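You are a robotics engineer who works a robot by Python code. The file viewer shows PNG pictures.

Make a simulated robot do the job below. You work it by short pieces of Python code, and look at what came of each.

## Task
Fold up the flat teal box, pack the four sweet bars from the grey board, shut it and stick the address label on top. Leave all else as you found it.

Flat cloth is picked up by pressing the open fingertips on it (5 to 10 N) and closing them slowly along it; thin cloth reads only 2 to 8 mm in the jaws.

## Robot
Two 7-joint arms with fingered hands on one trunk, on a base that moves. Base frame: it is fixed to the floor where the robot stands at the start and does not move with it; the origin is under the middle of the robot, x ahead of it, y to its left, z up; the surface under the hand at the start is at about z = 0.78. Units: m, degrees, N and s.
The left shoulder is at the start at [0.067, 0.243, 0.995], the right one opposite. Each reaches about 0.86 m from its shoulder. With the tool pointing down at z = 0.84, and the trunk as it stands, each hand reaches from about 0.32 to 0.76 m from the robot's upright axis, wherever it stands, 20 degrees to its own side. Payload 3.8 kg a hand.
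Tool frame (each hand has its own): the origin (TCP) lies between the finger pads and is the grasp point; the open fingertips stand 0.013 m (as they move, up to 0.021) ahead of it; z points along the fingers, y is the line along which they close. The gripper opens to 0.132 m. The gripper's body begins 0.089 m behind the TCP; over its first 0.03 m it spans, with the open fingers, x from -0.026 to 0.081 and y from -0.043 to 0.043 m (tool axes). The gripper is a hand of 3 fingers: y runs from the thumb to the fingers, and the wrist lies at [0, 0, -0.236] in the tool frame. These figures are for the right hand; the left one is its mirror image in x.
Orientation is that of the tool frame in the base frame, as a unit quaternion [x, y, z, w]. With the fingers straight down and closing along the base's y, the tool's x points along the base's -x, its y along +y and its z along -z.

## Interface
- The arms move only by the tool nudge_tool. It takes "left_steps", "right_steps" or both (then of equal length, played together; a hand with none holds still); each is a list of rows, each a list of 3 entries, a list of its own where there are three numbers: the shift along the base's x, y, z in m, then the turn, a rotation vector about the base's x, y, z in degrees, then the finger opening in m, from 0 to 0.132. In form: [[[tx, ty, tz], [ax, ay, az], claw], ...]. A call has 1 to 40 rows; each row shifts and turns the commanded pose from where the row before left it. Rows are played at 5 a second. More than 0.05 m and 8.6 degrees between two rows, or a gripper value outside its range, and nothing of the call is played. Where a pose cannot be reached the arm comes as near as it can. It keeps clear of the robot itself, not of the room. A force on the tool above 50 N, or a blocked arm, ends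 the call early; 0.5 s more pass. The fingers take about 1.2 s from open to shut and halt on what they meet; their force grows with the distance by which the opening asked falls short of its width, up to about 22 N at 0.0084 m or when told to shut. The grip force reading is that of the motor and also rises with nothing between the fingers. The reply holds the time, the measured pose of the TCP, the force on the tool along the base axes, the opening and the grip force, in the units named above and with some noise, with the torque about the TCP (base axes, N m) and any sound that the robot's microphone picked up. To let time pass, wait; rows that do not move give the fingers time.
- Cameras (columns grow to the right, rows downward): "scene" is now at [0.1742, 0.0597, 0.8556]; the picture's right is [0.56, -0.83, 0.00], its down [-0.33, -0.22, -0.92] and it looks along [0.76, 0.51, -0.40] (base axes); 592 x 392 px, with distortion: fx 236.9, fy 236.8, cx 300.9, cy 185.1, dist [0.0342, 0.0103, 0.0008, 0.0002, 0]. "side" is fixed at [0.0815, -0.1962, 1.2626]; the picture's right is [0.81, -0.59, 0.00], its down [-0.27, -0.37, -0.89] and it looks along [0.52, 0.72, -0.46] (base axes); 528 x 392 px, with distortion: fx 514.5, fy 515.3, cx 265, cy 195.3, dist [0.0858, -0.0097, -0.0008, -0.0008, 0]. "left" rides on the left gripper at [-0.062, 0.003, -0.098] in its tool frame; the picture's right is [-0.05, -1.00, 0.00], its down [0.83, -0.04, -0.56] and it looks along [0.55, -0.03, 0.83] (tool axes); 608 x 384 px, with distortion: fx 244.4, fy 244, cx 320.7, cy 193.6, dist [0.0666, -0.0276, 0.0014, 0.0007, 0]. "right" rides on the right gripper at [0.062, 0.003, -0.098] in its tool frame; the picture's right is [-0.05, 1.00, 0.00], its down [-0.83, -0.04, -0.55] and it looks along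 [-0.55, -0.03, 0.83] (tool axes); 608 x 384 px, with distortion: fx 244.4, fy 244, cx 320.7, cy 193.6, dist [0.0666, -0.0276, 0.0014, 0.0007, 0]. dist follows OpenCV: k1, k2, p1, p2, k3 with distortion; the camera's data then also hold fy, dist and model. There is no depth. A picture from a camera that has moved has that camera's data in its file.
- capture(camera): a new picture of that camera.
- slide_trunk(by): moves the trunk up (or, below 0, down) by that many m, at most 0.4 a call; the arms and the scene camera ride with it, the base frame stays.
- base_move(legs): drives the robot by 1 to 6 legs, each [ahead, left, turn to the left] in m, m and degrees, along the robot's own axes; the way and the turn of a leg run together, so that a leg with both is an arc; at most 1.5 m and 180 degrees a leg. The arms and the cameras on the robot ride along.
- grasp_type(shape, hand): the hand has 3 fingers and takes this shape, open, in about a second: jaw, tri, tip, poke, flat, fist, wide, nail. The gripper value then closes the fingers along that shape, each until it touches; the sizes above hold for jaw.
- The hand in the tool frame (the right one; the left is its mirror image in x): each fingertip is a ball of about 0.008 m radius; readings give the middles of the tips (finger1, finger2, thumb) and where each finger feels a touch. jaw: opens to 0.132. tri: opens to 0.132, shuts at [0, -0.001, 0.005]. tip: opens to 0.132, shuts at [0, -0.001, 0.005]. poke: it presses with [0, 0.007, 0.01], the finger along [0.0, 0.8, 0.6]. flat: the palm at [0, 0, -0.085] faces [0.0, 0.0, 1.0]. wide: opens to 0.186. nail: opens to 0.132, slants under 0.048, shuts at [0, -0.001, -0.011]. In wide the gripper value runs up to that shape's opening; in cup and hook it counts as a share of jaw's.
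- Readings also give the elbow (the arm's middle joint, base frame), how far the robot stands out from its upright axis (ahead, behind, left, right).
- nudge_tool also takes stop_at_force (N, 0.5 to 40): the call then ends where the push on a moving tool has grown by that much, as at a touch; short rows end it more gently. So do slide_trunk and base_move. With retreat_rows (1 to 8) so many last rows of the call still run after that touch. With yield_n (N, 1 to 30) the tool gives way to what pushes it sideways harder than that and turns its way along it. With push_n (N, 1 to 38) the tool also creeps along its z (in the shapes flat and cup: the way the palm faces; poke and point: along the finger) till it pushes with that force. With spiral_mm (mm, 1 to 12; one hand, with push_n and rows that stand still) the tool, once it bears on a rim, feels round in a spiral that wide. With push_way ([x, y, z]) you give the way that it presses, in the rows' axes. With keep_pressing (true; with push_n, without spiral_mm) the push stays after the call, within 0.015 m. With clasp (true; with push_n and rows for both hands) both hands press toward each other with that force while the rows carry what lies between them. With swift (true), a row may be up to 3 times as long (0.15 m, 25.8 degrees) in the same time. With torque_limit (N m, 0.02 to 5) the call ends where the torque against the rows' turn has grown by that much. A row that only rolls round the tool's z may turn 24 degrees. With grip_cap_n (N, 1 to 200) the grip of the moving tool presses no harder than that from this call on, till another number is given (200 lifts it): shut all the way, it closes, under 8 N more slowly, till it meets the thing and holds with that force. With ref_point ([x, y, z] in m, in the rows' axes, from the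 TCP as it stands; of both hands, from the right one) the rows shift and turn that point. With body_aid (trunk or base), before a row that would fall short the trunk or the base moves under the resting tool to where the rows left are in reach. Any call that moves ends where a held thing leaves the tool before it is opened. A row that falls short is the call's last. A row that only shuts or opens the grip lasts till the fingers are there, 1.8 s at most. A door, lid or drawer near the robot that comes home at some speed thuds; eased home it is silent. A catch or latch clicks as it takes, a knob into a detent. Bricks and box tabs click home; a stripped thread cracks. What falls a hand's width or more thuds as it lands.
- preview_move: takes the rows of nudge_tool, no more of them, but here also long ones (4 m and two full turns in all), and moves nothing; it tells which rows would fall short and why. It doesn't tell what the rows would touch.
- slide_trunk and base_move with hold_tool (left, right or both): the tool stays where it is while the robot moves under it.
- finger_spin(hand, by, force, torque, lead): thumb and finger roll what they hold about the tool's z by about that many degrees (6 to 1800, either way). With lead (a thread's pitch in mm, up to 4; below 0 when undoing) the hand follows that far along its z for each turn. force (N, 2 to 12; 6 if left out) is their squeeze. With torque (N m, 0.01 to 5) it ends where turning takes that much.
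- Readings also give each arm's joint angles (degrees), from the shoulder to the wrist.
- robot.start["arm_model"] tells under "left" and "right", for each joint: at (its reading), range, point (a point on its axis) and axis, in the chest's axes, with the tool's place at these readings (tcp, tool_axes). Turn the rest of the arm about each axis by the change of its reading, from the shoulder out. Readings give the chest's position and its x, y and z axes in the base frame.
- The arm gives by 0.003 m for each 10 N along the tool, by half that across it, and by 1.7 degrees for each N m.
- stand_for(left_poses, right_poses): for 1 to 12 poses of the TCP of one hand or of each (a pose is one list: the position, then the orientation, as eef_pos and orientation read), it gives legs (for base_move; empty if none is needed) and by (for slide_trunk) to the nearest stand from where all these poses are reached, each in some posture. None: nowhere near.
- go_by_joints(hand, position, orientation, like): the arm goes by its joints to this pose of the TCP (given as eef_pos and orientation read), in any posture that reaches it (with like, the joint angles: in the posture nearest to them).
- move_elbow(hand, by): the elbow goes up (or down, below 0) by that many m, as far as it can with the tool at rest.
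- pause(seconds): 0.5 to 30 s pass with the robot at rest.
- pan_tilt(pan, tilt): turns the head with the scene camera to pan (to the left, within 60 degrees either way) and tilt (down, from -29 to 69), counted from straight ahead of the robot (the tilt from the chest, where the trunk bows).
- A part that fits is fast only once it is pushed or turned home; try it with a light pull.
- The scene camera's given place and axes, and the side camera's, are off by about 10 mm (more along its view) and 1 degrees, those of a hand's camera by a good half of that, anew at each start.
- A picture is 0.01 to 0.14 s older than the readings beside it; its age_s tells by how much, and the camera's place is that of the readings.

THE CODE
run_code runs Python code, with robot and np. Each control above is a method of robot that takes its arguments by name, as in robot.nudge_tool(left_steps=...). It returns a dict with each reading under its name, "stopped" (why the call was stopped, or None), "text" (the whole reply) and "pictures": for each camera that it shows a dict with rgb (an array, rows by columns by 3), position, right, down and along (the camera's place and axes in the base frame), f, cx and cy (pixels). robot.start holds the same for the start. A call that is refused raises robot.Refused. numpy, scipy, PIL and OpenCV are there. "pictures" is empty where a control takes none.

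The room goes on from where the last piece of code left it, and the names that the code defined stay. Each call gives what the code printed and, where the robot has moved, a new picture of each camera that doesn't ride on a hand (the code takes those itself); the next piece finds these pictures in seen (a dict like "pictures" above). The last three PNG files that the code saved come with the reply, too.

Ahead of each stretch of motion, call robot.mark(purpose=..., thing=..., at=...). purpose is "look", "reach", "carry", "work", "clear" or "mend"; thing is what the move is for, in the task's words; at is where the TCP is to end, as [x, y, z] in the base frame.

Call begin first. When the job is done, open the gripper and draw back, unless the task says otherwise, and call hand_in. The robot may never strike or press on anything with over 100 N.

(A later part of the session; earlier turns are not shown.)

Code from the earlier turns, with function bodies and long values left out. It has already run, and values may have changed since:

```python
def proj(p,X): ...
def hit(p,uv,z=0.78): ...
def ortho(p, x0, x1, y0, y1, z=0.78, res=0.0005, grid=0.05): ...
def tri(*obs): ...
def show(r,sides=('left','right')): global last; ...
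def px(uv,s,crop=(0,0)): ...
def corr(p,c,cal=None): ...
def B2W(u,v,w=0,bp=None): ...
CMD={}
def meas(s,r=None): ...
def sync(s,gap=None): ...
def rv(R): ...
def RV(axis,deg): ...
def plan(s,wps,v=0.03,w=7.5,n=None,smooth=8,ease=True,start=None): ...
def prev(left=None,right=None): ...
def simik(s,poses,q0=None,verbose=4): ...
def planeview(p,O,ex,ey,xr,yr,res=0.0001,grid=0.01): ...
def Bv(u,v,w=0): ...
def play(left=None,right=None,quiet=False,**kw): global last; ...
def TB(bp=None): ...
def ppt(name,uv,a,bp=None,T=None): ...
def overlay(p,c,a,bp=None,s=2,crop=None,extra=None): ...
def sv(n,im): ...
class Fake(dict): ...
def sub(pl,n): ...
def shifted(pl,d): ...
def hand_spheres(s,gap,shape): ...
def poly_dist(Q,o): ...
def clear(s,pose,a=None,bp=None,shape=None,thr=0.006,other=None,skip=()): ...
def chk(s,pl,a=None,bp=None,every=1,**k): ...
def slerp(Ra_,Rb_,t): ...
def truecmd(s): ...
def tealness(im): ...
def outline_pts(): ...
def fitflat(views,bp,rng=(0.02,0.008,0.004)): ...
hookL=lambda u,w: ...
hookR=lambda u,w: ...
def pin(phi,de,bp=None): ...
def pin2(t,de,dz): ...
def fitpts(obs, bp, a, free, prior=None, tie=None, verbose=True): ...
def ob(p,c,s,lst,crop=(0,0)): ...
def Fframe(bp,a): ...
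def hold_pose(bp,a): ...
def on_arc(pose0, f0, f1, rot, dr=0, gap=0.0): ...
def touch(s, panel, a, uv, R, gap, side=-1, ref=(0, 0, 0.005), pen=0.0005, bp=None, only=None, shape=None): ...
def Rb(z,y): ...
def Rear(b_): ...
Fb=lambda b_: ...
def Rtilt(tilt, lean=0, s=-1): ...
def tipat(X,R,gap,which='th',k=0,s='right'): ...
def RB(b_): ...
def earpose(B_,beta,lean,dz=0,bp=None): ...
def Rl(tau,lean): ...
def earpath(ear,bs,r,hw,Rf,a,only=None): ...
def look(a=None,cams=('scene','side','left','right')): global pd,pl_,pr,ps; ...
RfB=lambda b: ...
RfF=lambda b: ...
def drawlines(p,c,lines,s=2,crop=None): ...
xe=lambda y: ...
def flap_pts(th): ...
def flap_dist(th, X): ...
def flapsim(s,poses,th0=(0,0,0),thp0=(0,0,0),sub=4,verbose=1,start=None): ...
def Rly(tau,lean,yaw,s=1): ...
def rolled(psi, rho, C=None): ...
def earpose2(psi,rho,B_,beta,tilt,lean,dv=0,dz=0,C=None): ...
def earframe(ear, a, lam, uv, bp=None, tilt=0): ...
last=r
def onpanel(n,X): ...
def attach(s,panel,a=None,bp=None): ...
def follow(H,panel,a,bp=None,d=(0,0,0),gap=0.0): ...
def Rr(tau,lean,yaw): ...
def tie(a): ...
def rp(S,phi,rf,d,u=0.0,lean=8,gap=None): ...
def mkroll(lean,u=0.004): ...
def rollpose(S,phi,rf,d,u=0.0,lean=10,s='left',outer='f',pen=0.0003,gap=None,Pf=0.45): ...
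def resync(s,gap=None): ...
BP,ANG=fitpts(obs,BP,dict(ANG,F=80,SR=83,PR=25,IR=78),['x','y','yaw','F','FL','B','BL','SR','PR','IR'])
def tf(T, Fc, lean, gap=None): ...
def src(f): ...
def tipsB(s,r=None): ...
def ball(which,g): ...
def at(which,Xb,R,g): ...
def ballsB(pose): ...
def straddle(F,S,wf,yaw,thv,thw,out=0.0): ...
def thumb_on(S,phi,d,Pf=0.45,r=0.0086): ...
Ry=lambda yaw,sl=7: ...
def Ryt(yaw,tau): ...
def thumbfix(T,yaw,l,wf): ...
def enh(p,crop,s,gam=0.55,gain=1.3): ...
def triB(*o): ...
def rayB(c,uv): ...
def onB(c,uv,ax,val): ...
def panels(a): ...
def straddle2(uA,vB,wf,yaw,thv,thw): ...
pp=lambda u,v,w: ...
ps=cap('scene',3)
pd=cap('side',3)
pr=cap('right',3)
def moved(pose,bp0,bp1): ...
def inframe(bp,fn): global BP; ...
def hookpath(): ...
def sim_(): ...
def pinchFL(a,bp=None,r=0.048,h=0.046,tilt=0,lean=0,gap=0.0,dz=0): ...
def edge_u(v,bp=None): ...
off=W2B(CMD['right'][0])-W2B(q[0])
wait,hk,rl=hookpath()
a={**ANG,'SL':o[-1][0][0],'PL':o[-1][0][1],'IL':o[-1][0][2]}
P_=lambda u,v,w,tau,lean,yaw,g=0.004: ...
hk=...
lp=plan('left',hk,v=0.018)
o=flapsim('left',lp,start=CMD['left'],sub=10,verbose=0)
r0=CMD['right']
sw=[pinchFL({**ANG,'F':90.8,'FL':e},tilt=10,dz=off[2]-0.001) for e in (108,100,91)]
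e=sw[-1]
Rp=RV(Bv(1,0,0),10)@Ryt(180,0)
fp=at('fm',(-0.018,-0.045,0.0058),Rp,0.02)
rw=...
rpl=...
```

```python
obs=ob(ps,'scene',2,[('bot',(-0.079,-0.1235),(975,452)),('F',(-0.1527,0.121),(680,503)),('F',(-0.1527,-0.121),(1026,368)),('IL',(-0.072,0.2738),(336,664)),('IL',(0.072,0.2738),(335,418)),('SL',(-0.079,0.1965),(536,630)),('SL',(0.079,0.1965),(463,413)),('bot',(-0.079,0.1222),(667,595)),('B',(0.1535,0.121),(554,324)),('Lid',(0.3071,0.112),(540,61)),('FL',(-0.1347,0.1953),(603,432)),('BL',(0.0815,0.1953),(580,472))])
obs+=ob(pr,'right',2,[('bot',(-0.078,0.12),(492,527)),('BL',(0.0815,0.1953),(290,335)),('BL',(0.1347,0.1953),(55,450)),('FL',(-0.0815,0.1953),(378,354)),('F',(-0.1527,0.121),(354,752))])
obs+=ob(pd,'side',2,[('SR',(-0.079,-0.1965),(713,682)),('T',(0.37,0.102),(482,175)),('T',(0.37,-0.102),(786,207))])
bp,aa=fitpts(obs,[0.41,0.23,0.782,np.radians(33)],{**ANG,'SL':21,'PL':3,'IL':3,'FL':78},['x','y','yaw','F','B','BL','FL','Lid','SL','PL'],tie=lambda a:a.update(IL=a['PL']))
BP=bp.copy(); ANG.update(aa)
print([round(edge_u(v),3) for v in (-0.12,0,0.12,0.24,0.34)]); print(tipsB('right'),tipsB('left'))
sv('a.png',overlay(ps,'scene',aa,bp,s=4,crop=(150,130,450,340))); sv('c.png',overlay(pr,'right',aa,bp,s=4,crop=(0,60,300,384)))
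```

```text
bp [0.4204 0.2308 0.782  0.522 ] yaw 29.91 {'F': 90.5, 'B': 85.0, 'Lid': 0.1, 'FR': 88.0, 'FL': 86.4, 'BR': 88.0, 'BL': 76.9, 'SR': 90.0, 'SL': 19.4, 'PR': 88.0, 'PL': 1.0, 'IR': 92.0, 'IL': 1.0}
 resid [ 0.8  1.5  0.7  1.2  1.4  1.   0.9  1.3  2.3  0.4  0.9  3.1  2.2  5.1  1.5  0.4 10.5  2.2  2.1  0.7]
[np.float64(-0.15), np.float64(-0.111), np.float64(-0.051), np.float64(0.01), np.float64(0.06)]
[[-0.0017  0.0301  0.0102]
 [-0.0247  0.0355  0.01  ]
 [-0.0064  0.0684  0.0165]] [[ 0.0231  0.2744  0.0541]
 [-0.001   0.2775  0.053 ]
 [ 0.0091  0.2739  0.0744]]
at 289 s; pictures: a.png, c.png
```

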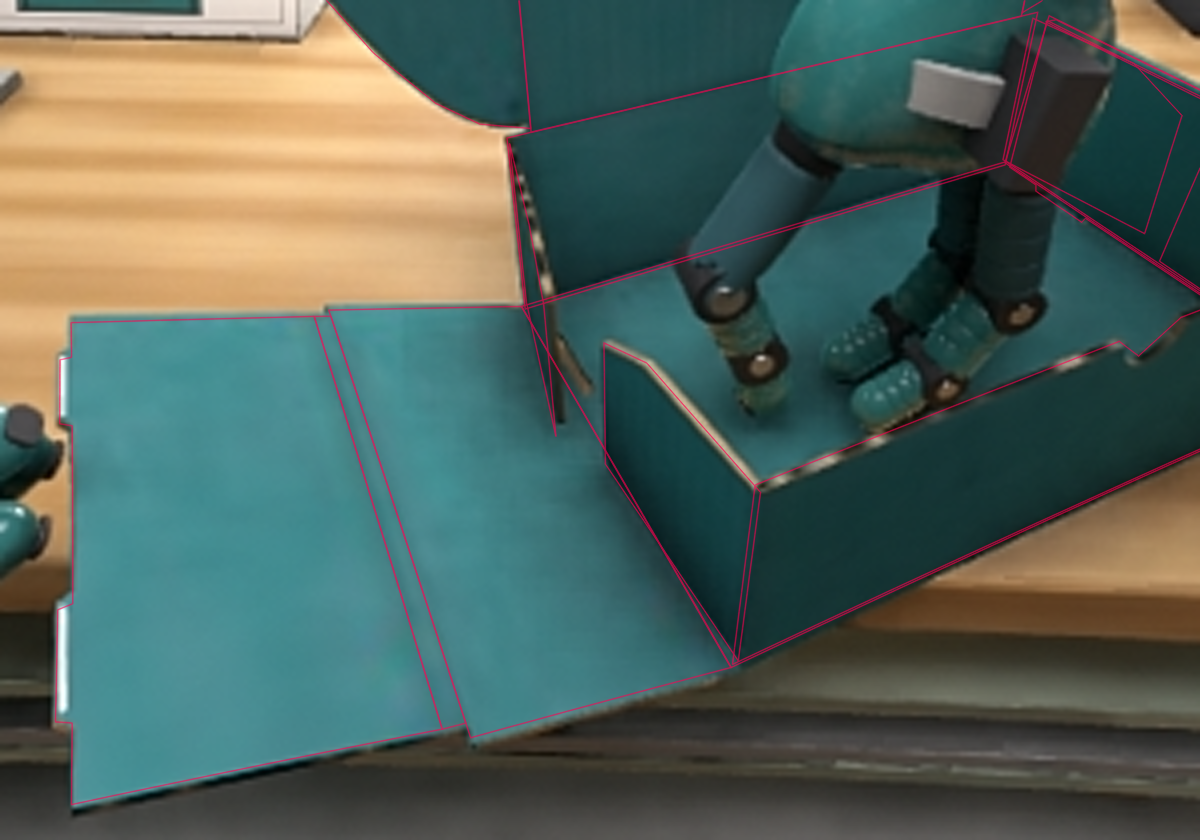

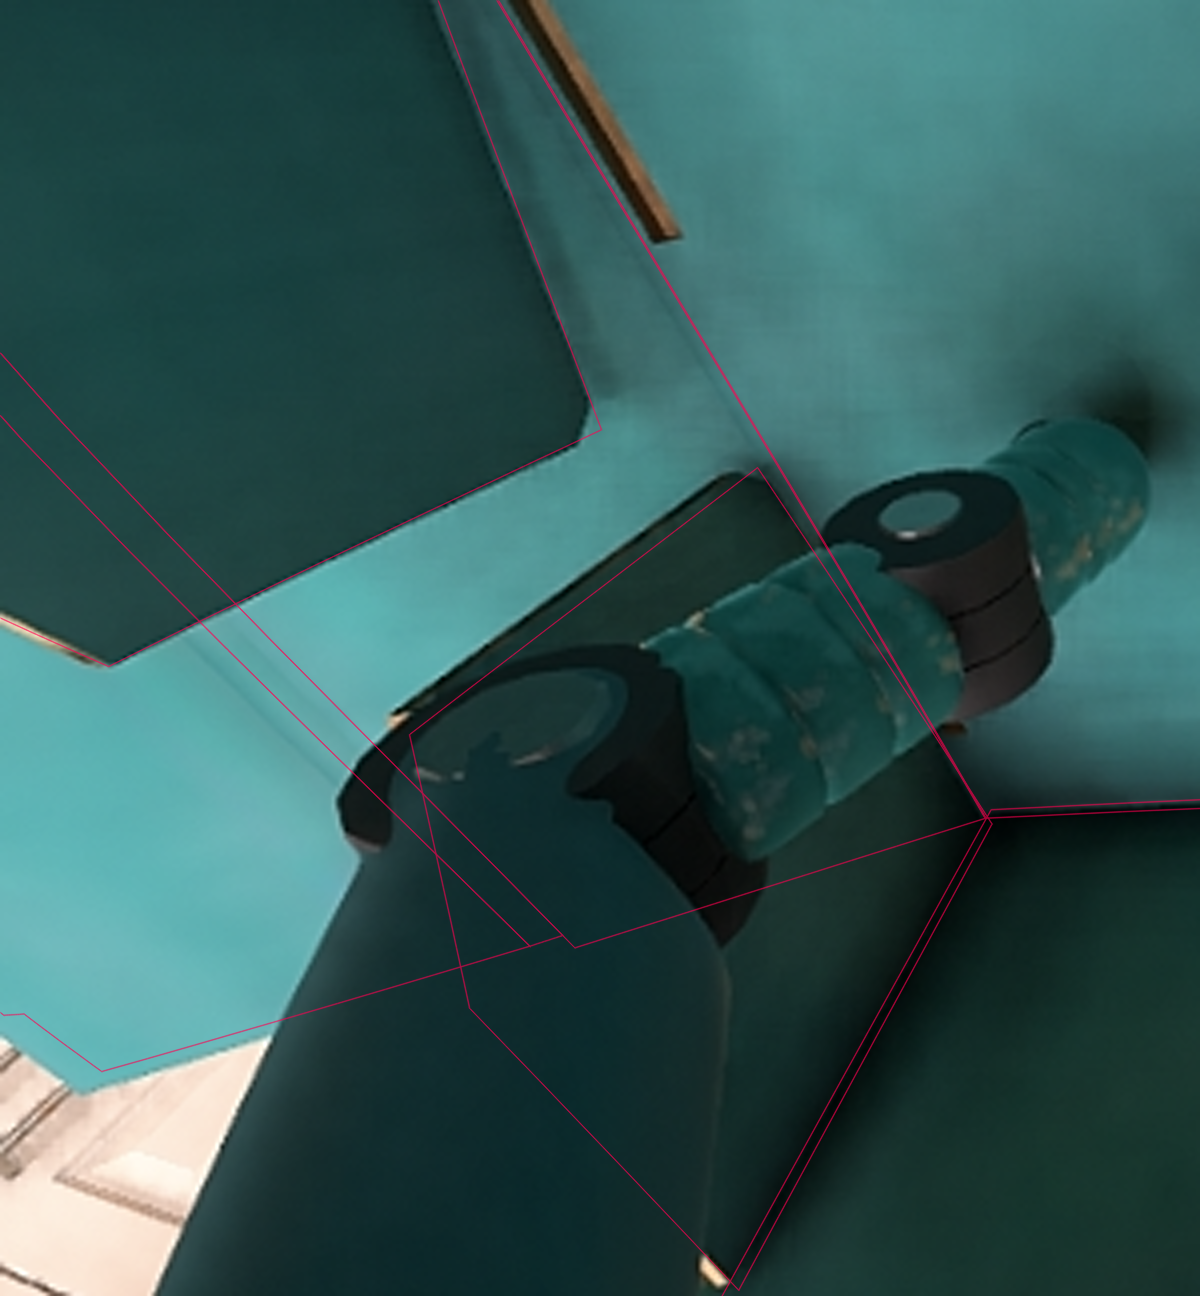

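```python
r0=CMD['right']; Rp=RV(Bv(1,0,0),10)@Ryt(174,0)
fp=at('fm',(-0.014,-0.045,0.0062),Rp,0.02)
rpl=plan('right',[[r0[0]+Bv(0,-0.004,0.016),r0[1],0.02],[fp[0]+Bv(0,0.004,0.016),Rp,0.02],fp],v=0.025,smooth=3)
chk('right',rpl,ANG,thr=0.005)
hk=[P_(-0.02,0.295,0.035,80,3,0),P_(-0.038,0.285,-0.010,80,3,4),P_(-0.04,0.245,-0.022,80,3,4),P_(-0.04,0.229,0.003,80,3,4),P_(-0.038,0.216,0.036,80,3,3),P_(-0.034,0.202,0.064,80,4,1),P_(-0.028,0.186,0.082,78,5,0,0.012)]
rl=[rollpose(S,phi,rf,d,u=u,lean=6)[0] for S,phi,rf,d,u in ((60,44,0.064,0.032,-0.02),(72,60,0.06,0.034,-0.014),(82,76,0.054,0.035,-0.009),(88,95,0.05,0.035,-0.006),(89.5,118,0.045,0.036,-0.006),(89.5,138,0.04,0.04,-0.006),(89.5,155,0.033,0.044,-0.006),(89.5,172,0.028,0.046,-0.006))]
lp=plan('left',hk+rl[:4],v=0.018)
print(len(rpl),len(lp))
o=flapsim('left',lp,th0=(19.4,1,1),thp0=(19.4,1,1),start=CMD['left'],sub=10,verbose=3)
for i,p in enumerate(lp):
    a={**ANG,'SL':o[i][0][0],'PL':o[i][0][1],'IL':o[i][0][2],'BL':88,'FL':88}
    c=clear('left',p,a,thr=0.008,other=fp,skip=('SL','PL','IL','FL','BL'))+clear('right',fp,a,thr=0.008,skip=('bot','table'))
    if c: print(i,c)
prev(left=lp+rl[4:],right=rpl)
```

```text
r 5 ['table:f1tip0 -0', 'bot:f1tip0 -2']
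6 24
0 [0.005 0.283 0.055] 0.004 [17.  0.  0.] []
3 [-0.026  0.291  0.019] 0.004 [17.  0.  0.] []
6 [-0.039  0.263 -0.017] 0.004 [17.  0.  0.] []
9 [-0.04   0.226  0.01 ] 0.004 [23.  5.  5.] [('thprox0', 'I', np.float64(-0.0))]
12 [-0.035  0.205  0.058] 0.004 [42. 12.  9.] [('thtip0', 'I', np.float64(-0.2))]
15 [-0.022  0.17   0.077] 0.03 [58. 24. 21.] [('f2tip0', 'S', np.float64(-0.0)), ('thtip0', 'I', np.float64(-0.3))]
18 [-0.015  0.145  0.081] 0.041 [72. 32. 28.] [('f2tip0', 'S', np.float64(-0.1)), ('thtip0', 'I', np.float64(-0.4))]
21 [-0.009  0.12   0.075] 0.044 [84. 44. 39.] [('f2tip0', 'S', np.float64(-0.3)), ('thtip0', 'I', np.float64(-0.5))]
PREVIEW: every row is in reach
left fingertips at the last pose, as now bent (base frame): [[0.363, 0.343, 0.815], [0.343, 0.33, 0.812], [0.363, 0.319, 0.817]]
right fingertips at the last pose, as now bent (base frame): [[0.441, 0.191, 0.789], [0.419, 0.181, 0.789], [0.416, 0.218, 0.795]]
at 289 s; pictures: scene, side
```

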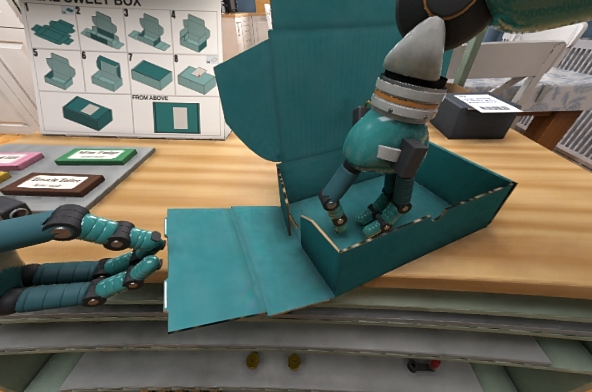

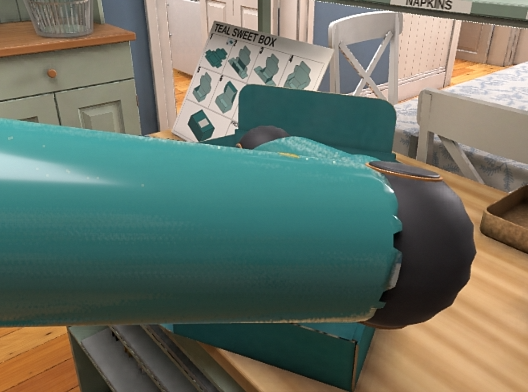

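```python
robot.mark(purpose='work',thing='teal box, left side wall',at=[float(x) for x in lp[-1][0]])
r=play(left=lp+[lp[-1]],right=rpl)
print(tipsB('left'))
ANG.update(SL=88,PL=48,IL=47,BL=89,FL=89)
look(ANG)
```

```text
t 294.7 stopped None
left pos [0.3591, 0.3256, 0.8577] q [-0.263, 0.911, -0.289, 0.131] F [-0.7, 0.0, 2.2] gap 0.0434 grip 0.0 wide J [88.9, 52.3, -96.7, 128.0, 34.5, -48.6, -119.9]
right pos [0.4236, 0.2009, 0.8005] q [0.975, 0.207, -0.024, -0.082] F [-2.2, -0.4, 11.9] gap 0.0194 grip 0.0 jaw J [78.4, 47.3, -77.2, 90.1, -92.3, 71.1, -56.2]
  >> left_touch: [-, -, [0.0027, -0.0322, 0.0127]]
  >> right_touch: [[0.0141, 0.0175, 0.0135], [-0.0081, 0.0164, 0.0145], -]
  >> left joints allow a turn about the tool's z of: [130.0, -330.0]
  >> right joints allow a turn about the tool's z of: [230.0, -110.0]
  >> stops so far: 1
[[ 0.0064  0.1339  0.055 ]
 [-0.0177  0.1325  0.0535]
 [-0.0051  0.0843  0.092 ]]
at 295 s; pictures: scene, side, a.png, c.png, b.png
```

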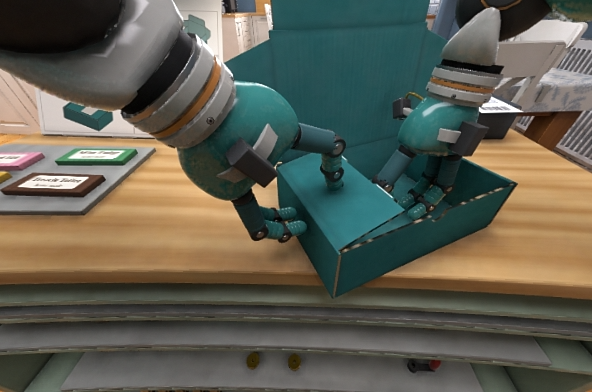

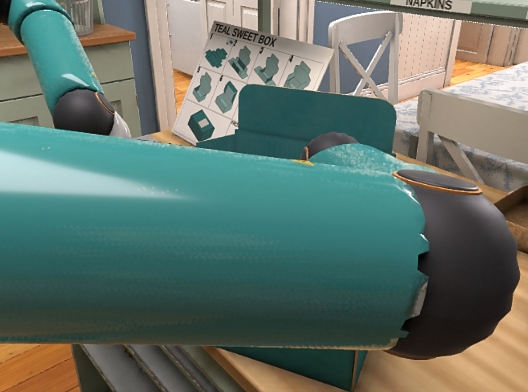

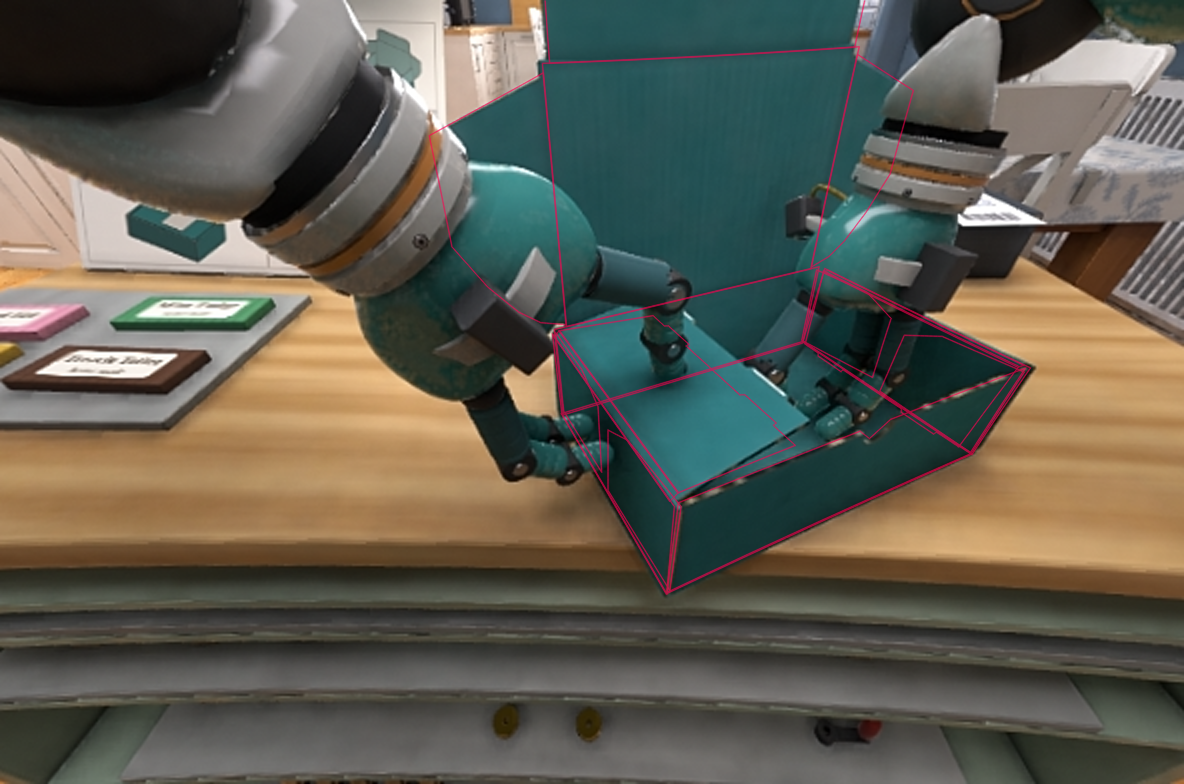

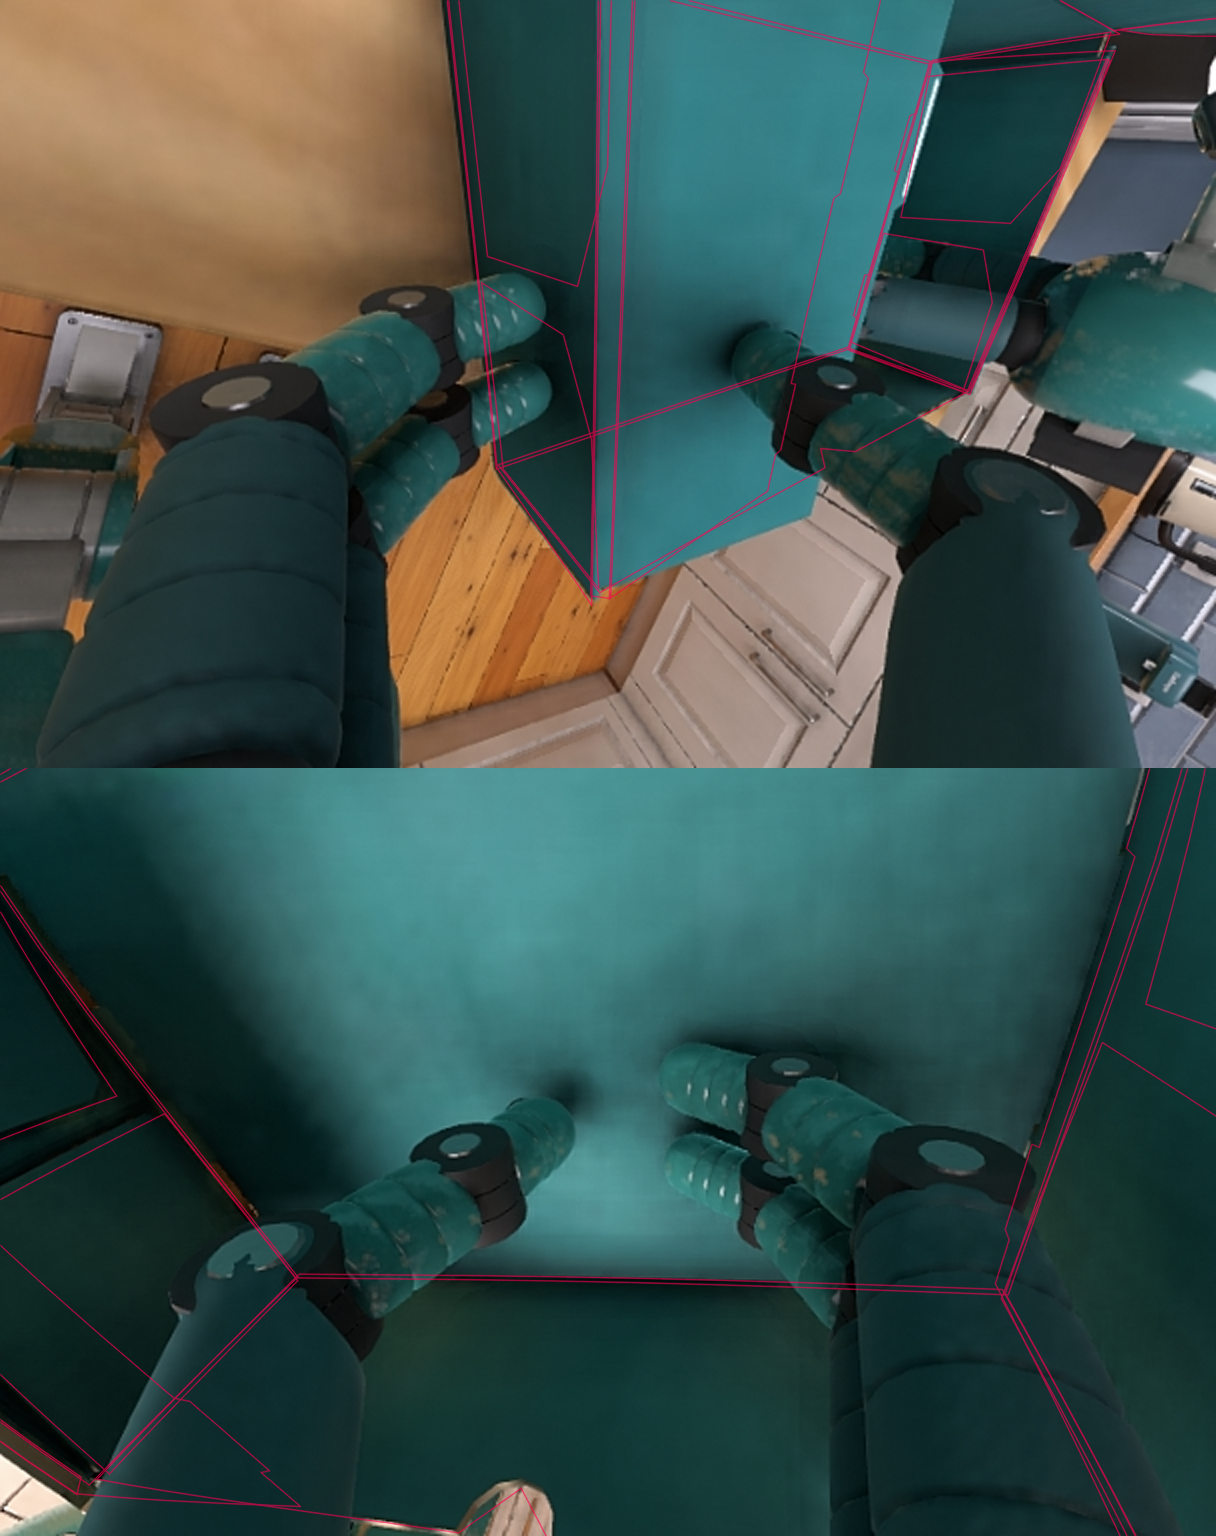

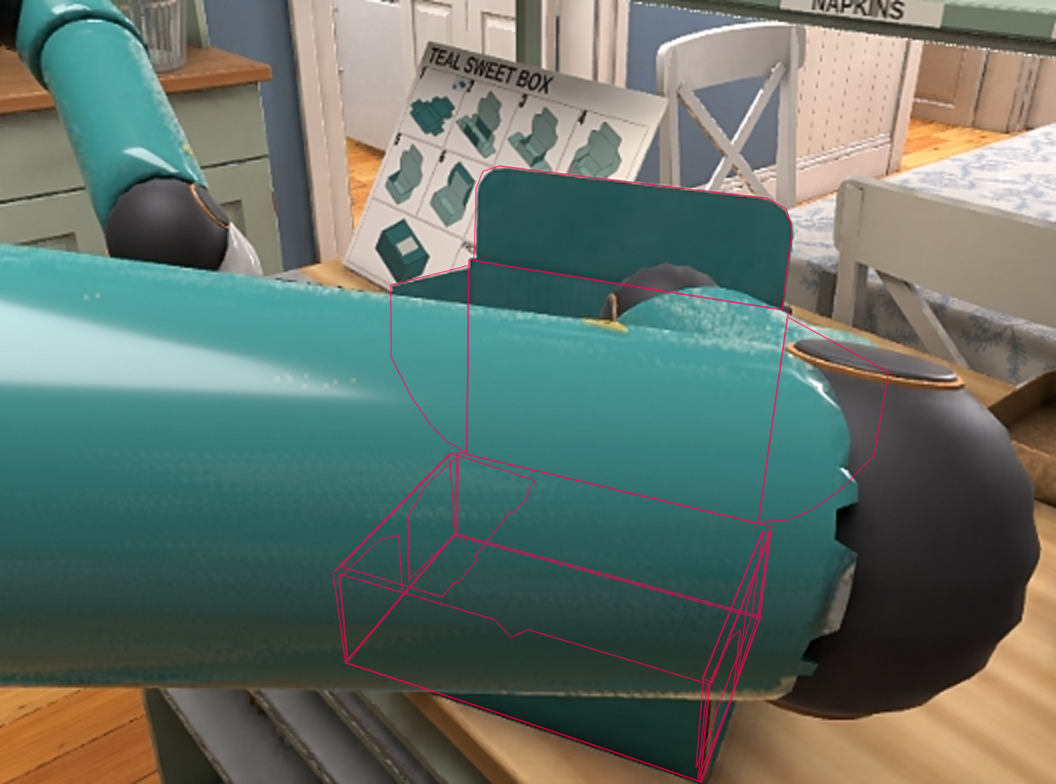

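```python
print(CMD['left'][0],meas('left')[0],np.degrees(rv(meas('left')[1]@CMD['left'][1].T)),ballsB(CMD['left']))
rl2=[rollpose(S,phi,rf,d,u=-0.005,lean=le)[0] for S,phi,rf,d,le in ((89.5,108,0.047,0.036,5),(89.5,122,0.044,0.037,4),(89.5,138,0.04,0.04,4),(89.5,155,0.034,0.043,4),(89.5,170,0.03,0.045,4))]
lp=plan('left',rl2,v=0.012,w=6,smooth=3)
print(len(lp),[clear('left',p,ANG,thr=0.008,other=CMD['right'],skip=('SL','PL','IL','FL','BL')) for p in rl2]); _=simik('left',lp,verbose=3)
robot.mark(purpose='work',thing='teal box, left inner wall',at=[float(x) for x in lp[-1][0]])
r=play(left=lp+[lp[-1]]*2,stop_at_force=16)
print(tipsB('left'),ballsB(CMD['left']))
ANG.update(SL=89.5,PL=80,IL=90)
look(ANG,cams=())
```

```text
[0.3589 0.3247 0.8519] [0.3591 0.3256 0.8577] [ 0.2618 -0.0296  0.3661] [[-0.0176  0.1322  0.0475]
 [ 0.0057  0.1337  0.0494]
 [-0.006   0.0858  0.0843]]
7 [[], [], [], [], []]
l 0 [0.36  0.324 0.85 ] [  91.   51.  -98.  126.   38.  -48. -122.] 0.0 0.0 elb [0.28 0.7  1.17] wr [0.27 0.43 1.04]
l 3 [0.361 0.323 0.835] [ 101.   42. -103.  116.   64.  -50. -134.] 0.0 0.0 elb [0.3  0.64 1.2 ] wr [0.31 0.38 1.06]
l 6 [0.358 0.329 0.817] [ 104.   35. -105.  106.   80.  -56. -143.] 0.0 0.0 elb [0.31 0.6  1.21] wr [0.33 0.34 1.05]
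t 297.2 stopped None
left pos [0.3584, 0.3265, 0.8232] q [-0.259, 0.964, -0.038, 0.049] F [0.8, -3.3, 0.5] gap 0.0281 grip 9.8 wide J [103.2, 34.7, -103.2, 106.8, 79.6, -58.4, -143.1]
  >> left_mean force: [1.43, -2.24, 2.23]
  >> left_touch: [-, [0.0108, 0.0096, 0.0041], [-0.0007, -0.0138, 0.0054]]
  >> right_mean force: [-1.49, 0.53, 10.94]
  >> right_touch: [[0.0142, 0.0167, 0.0144], [-0.008, 0.0171, 0.0144], -]
  >> left joints allow a turn about the tool's z of: [30.0, -350.0]
  >> stops so far: 1
[[ 0.006   0.1308  0.0354]
 [-0.0178  0.13    0.0351]
 [-0.0055  0.093   0.0405]] [[-0.0167  0.1308  0.0279]
 [ 0.0067  0.131   0.0295]
 [-0.005   0.1009  0.0322]]
at 298 s; pictures: scene, side, a.png, c.png
```

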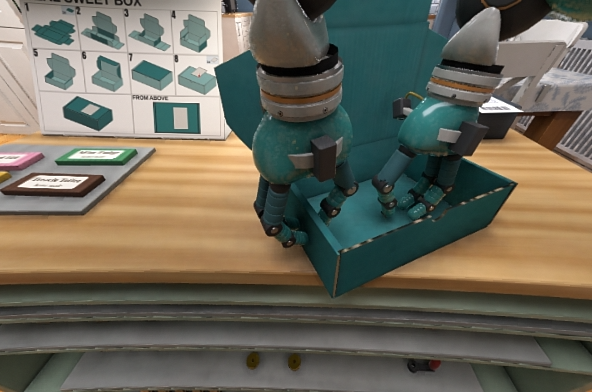

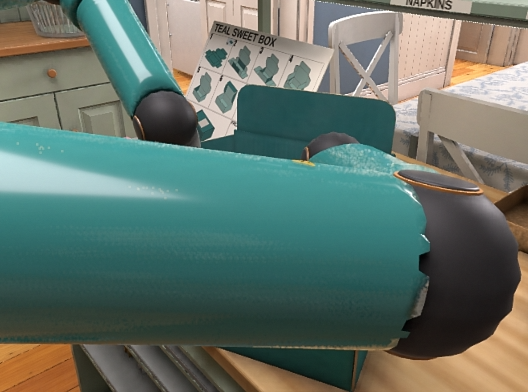

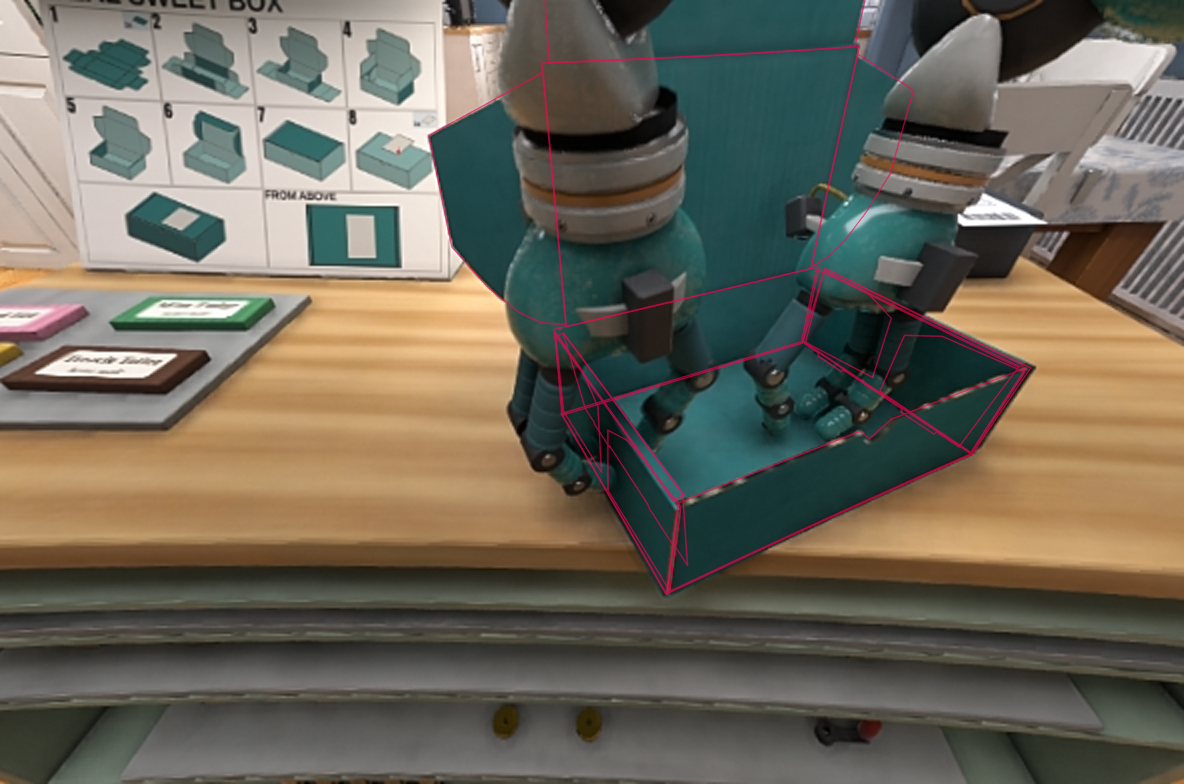

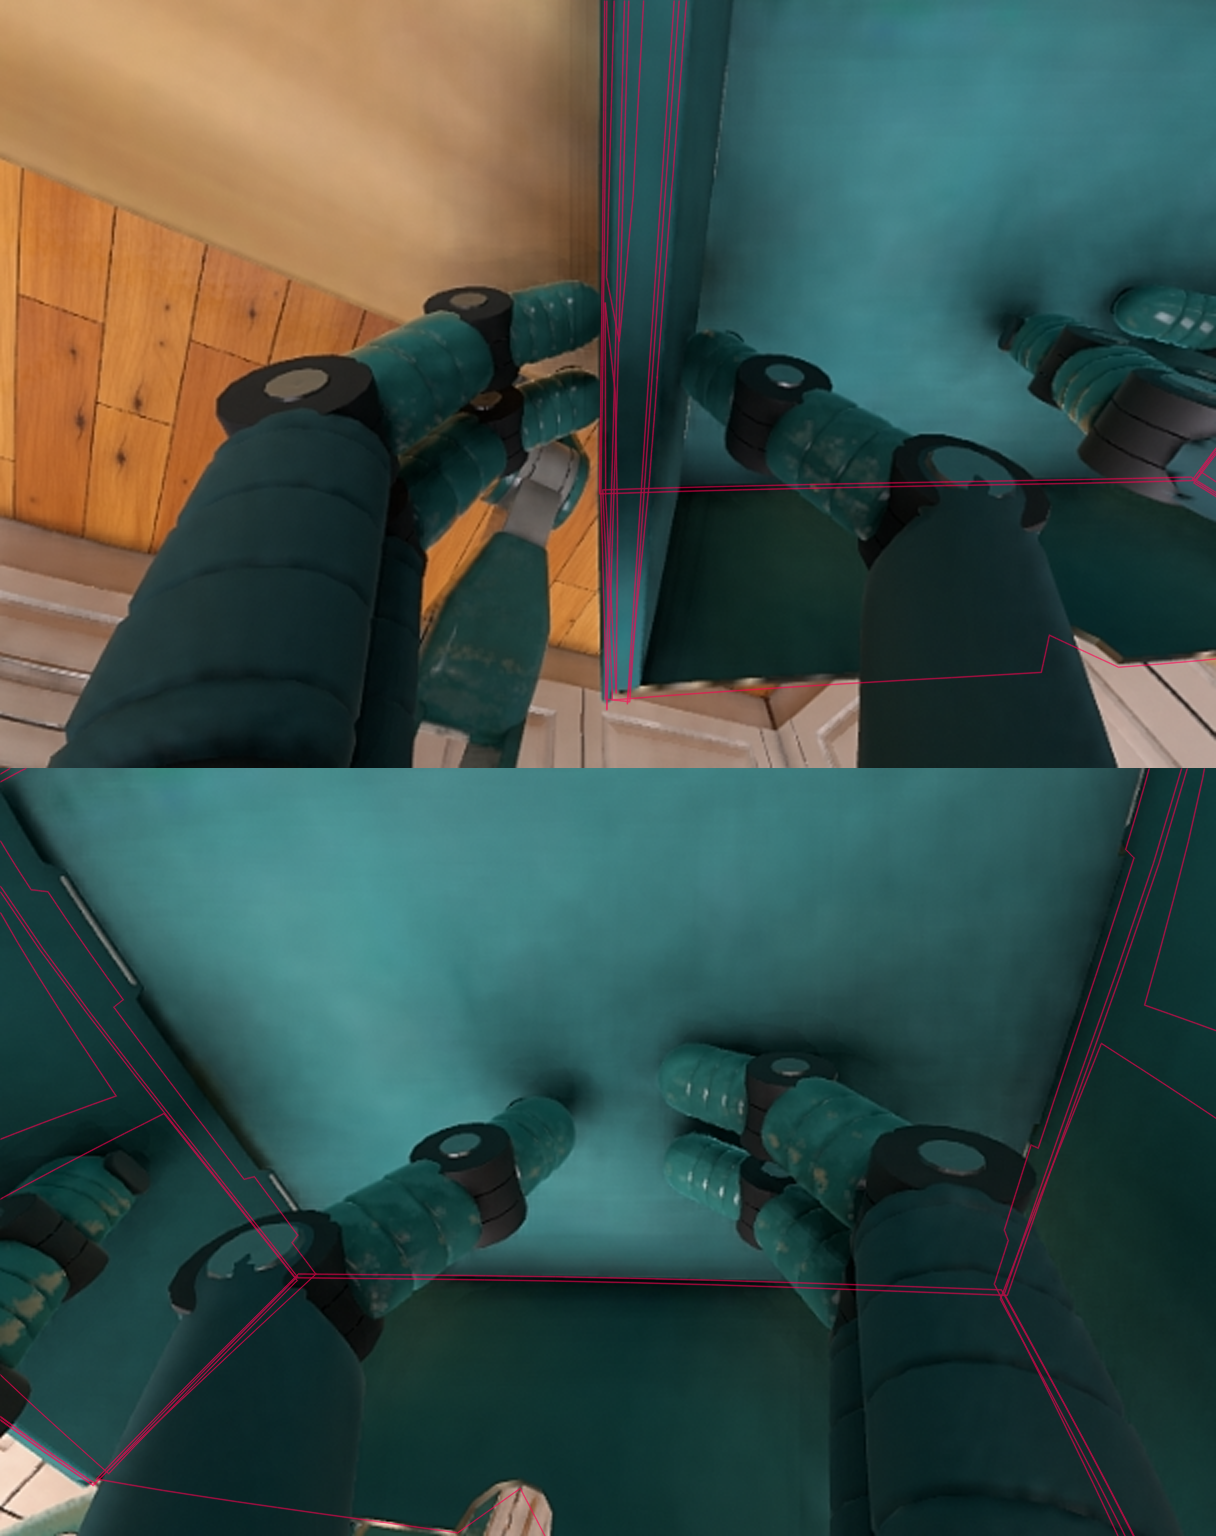

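```python
print(ANG, BP)
look()
show(last)
print(CMD)
print(tipsB('left'),tipsB('right'))
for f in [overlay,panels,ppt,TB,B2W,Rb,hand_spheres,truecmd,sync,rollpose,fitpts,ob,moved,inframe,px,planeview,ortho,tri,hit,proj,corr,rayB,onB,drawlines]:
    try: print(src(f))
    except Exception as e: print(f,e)
```

```text
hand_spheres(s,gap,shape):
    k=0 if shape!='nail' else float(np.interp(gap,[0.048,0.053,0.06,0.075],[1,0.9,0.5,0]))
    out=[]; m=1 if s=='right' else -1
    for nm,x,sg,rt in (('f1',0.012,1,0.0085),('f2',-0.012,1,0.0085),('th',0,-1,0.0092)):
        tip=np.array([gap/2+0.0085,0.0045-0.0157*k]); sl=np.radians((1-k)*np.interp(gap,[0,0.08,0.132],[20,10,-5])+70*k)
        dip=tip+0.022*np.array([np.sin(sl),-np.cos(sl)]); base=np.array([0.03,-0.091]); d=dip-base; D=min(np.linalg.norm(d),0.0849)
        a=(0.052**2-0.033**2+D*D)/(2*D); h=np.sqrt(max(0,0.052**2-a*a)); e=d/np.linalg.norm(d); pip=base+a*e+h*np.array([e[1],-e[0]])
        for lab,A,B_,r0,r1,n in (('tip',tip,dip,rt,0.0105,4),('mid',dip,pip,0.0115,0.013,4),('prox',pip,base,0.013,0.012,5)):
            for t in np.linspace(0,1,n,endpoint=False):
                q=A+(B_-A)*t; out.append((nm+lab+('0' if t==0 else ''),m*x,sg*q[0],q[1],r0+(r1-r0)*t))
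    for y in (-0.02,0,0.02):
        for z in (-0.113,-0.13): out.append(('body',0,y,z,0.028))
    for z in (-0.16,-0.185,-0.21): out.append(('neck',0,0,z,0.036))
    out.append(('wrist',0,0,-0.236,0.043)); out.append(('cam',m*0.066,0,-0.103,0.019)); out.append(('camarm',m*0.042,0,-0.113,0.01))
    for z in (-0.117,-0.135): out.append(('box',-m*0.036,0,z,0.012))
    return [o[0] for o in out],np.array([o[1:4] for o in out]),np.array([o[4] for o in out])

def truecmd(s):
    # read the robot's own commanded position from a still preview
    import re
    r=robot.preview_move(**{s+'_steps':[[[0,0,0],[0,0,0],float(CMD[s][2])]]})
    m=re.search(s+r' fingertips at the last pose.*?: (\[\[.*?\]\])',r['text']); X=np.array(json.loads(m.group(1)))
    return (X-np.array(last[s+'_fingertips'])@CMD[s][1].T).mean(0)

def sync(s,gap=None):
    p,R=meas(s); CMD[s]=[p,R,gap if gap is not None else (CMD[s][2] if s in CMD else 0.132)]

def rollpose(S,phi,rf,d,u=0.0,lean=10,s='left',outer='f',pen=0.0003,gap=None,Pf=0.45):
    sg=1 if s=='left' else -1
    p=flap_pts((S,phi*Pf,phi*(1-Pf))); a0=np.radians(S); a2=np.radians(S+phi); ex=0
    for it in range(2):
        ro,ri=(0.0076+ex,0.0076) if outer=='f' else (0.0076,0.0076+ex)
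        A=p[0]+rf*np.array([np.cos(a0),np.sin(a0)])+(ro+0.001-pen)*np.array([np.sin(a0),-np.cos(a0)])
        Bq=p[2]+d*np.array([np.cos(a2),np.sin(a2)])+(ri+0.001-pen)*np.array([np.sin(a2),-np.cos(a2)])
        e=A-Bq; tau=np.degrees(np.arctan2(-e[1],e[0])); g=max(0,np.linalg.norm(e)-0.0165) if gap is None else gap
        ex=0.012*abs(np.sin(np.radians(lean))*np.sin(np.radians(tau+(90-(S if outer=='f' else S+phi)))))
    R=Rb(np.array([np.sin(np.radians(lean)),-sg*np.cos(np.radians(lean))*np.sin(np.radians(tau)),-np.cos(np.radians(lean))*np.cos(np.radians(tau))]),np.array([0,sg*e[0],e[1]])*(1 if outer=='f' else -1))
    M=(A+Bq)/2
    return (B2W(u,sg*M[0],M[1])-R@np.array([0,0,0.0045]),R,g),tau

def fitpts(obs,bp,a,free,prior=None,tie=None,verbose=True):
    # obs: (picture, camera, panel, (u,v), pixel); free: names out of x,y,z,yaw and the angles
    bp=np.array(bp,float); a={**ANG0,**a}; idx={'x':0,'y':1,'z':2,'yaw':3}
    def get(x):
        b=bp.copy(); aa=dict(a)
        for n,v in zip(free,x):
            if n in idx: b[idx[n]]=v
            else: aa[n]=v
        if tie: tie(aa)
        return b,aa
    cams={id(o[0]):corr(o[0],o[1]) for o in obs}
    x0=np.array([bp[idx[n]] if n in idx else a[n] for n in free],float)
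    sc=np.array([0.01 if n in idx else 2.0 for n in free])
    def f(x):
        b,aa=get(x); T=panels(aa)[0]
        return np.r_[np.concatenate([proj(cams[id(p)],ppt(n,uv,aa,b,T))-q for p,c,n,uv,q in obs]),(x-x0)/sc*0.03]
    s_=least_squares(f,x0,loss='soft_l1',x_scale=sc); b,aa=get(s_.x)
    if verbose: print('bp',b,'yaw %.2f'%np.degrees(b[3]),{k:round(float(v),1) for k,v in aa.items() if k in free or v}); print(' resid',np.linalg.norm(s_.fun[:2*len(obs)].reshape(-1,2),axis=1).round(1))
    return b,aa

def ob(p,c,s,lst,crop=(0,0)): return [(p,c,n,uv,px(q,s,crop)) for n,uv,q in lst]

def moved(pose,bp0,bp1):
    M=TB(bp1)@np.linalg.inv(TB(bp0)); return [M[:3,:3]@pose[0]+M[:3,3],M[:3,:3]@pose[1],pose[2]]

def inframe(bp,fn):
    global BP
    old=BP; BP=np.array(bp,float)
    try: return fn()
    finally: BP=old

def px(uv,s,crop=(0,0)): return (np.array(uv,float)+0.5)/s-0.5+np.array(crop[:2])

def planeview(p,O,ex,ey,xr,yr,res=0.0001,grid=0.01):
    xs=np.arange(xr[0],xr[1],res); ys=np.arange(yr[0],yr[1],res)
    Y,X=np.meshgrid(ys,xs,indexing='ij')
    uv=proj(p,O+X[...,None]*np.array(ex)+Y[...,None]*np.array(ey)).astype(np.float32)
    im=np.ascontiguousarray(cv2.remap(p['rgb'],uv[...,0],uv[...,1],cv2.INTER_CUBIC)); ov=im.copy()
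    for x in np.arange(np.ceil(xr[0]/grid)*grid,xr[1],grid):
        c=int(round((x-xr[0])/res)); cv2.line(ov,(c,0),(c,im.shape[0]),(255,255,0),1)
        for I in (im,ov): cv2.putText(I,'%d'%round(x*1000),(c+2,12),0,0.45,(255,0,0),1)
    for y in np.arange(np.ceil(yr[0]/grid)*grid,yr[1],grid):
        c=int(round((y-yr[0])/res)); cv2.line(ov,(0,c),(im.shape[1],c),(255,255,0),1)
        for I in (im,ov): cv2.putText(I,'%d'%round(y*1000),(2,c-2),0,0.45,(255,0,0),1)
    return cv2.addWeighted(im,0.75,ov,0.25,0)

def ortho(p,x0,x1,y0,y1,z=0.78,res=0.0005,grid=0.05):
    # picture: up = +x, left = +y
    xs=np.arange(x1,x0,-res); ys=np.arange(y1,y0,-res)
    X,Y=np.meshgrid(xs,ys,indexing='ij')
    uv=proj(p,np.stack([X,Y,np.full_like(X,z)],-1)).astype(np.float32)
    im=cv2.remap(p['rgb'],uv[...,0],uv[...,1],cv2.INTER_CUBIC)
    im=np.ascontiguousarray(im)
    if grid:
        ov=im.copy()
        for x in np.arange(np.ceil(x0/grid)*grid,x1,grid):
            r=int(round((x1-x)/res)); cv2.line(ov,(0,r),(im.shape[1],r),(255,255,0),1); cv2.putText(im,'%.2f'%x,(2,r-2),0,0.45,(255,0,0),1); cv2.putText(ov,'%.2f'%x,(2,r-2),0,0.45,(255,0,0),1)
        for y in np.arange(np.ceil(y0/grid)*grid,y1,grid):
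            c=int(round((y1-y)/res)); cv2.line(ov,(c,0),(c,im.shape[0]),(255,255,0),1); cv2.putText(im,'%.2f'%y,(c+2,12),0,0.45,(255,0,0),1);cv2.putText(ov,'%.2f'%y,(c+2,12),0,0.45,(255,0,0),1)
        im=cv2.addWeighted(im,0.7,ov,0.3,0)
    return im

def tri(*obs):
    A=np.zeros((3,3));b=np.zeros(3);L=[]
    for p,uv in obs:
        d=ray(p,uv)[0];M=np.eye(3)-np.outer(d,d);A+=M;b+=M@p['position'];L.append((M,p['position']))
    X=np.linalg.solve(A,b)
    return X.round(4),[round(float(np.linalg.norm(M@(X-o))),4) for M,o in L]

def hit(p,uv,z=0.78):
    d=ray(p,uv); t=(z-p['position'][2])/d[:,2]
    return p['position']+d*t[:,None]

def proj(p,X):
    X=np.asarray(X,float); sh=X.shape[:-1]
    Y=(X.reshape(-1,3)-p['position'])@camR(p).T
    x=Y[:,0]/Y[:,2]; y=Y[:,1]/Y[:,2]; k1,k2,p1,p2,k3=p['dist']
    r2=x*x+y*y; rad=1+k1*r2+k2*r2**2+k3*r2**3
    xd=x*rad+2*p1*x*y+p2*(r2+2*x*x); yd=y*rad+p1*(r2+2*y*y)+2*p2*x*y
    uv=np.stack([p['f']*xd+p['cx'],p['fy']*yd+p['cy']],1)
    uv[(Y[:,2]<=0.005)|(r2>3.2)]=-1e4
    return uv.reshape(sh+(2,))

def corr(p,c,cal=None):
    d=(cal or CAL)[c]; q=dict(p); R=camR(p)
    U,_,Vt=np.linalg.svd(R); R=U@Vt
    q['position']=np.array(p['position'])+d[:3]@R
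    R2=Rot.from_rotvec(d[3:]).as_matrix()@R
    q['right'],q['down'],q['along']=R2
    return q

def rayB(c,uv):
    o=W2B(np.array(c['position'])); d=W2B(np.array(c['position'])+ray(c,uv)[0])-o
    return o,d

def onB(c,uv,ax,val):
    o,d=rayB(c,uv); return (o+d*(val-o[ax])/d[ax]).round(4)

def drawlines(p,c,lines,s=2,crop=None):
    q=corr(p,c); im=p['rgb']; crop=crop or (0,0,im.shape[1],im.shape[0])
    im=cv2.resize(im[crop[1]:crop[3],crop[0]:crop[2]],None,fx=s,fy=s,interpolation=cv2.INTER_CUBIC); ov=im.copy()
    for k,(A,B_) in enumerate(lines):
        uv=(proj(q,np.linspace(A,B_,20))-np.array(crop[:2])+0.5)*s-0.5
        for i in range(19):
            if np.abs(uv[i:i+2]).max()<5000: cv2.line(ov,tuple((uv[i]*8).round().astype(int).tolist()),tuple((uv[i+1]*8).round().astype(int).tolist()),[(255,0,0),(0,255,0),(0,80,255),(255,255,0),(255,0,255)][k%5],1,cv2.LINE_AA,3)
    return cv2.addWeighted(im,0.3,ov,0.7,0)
at 298 s; pictures: a.png, c.png, b.png
```

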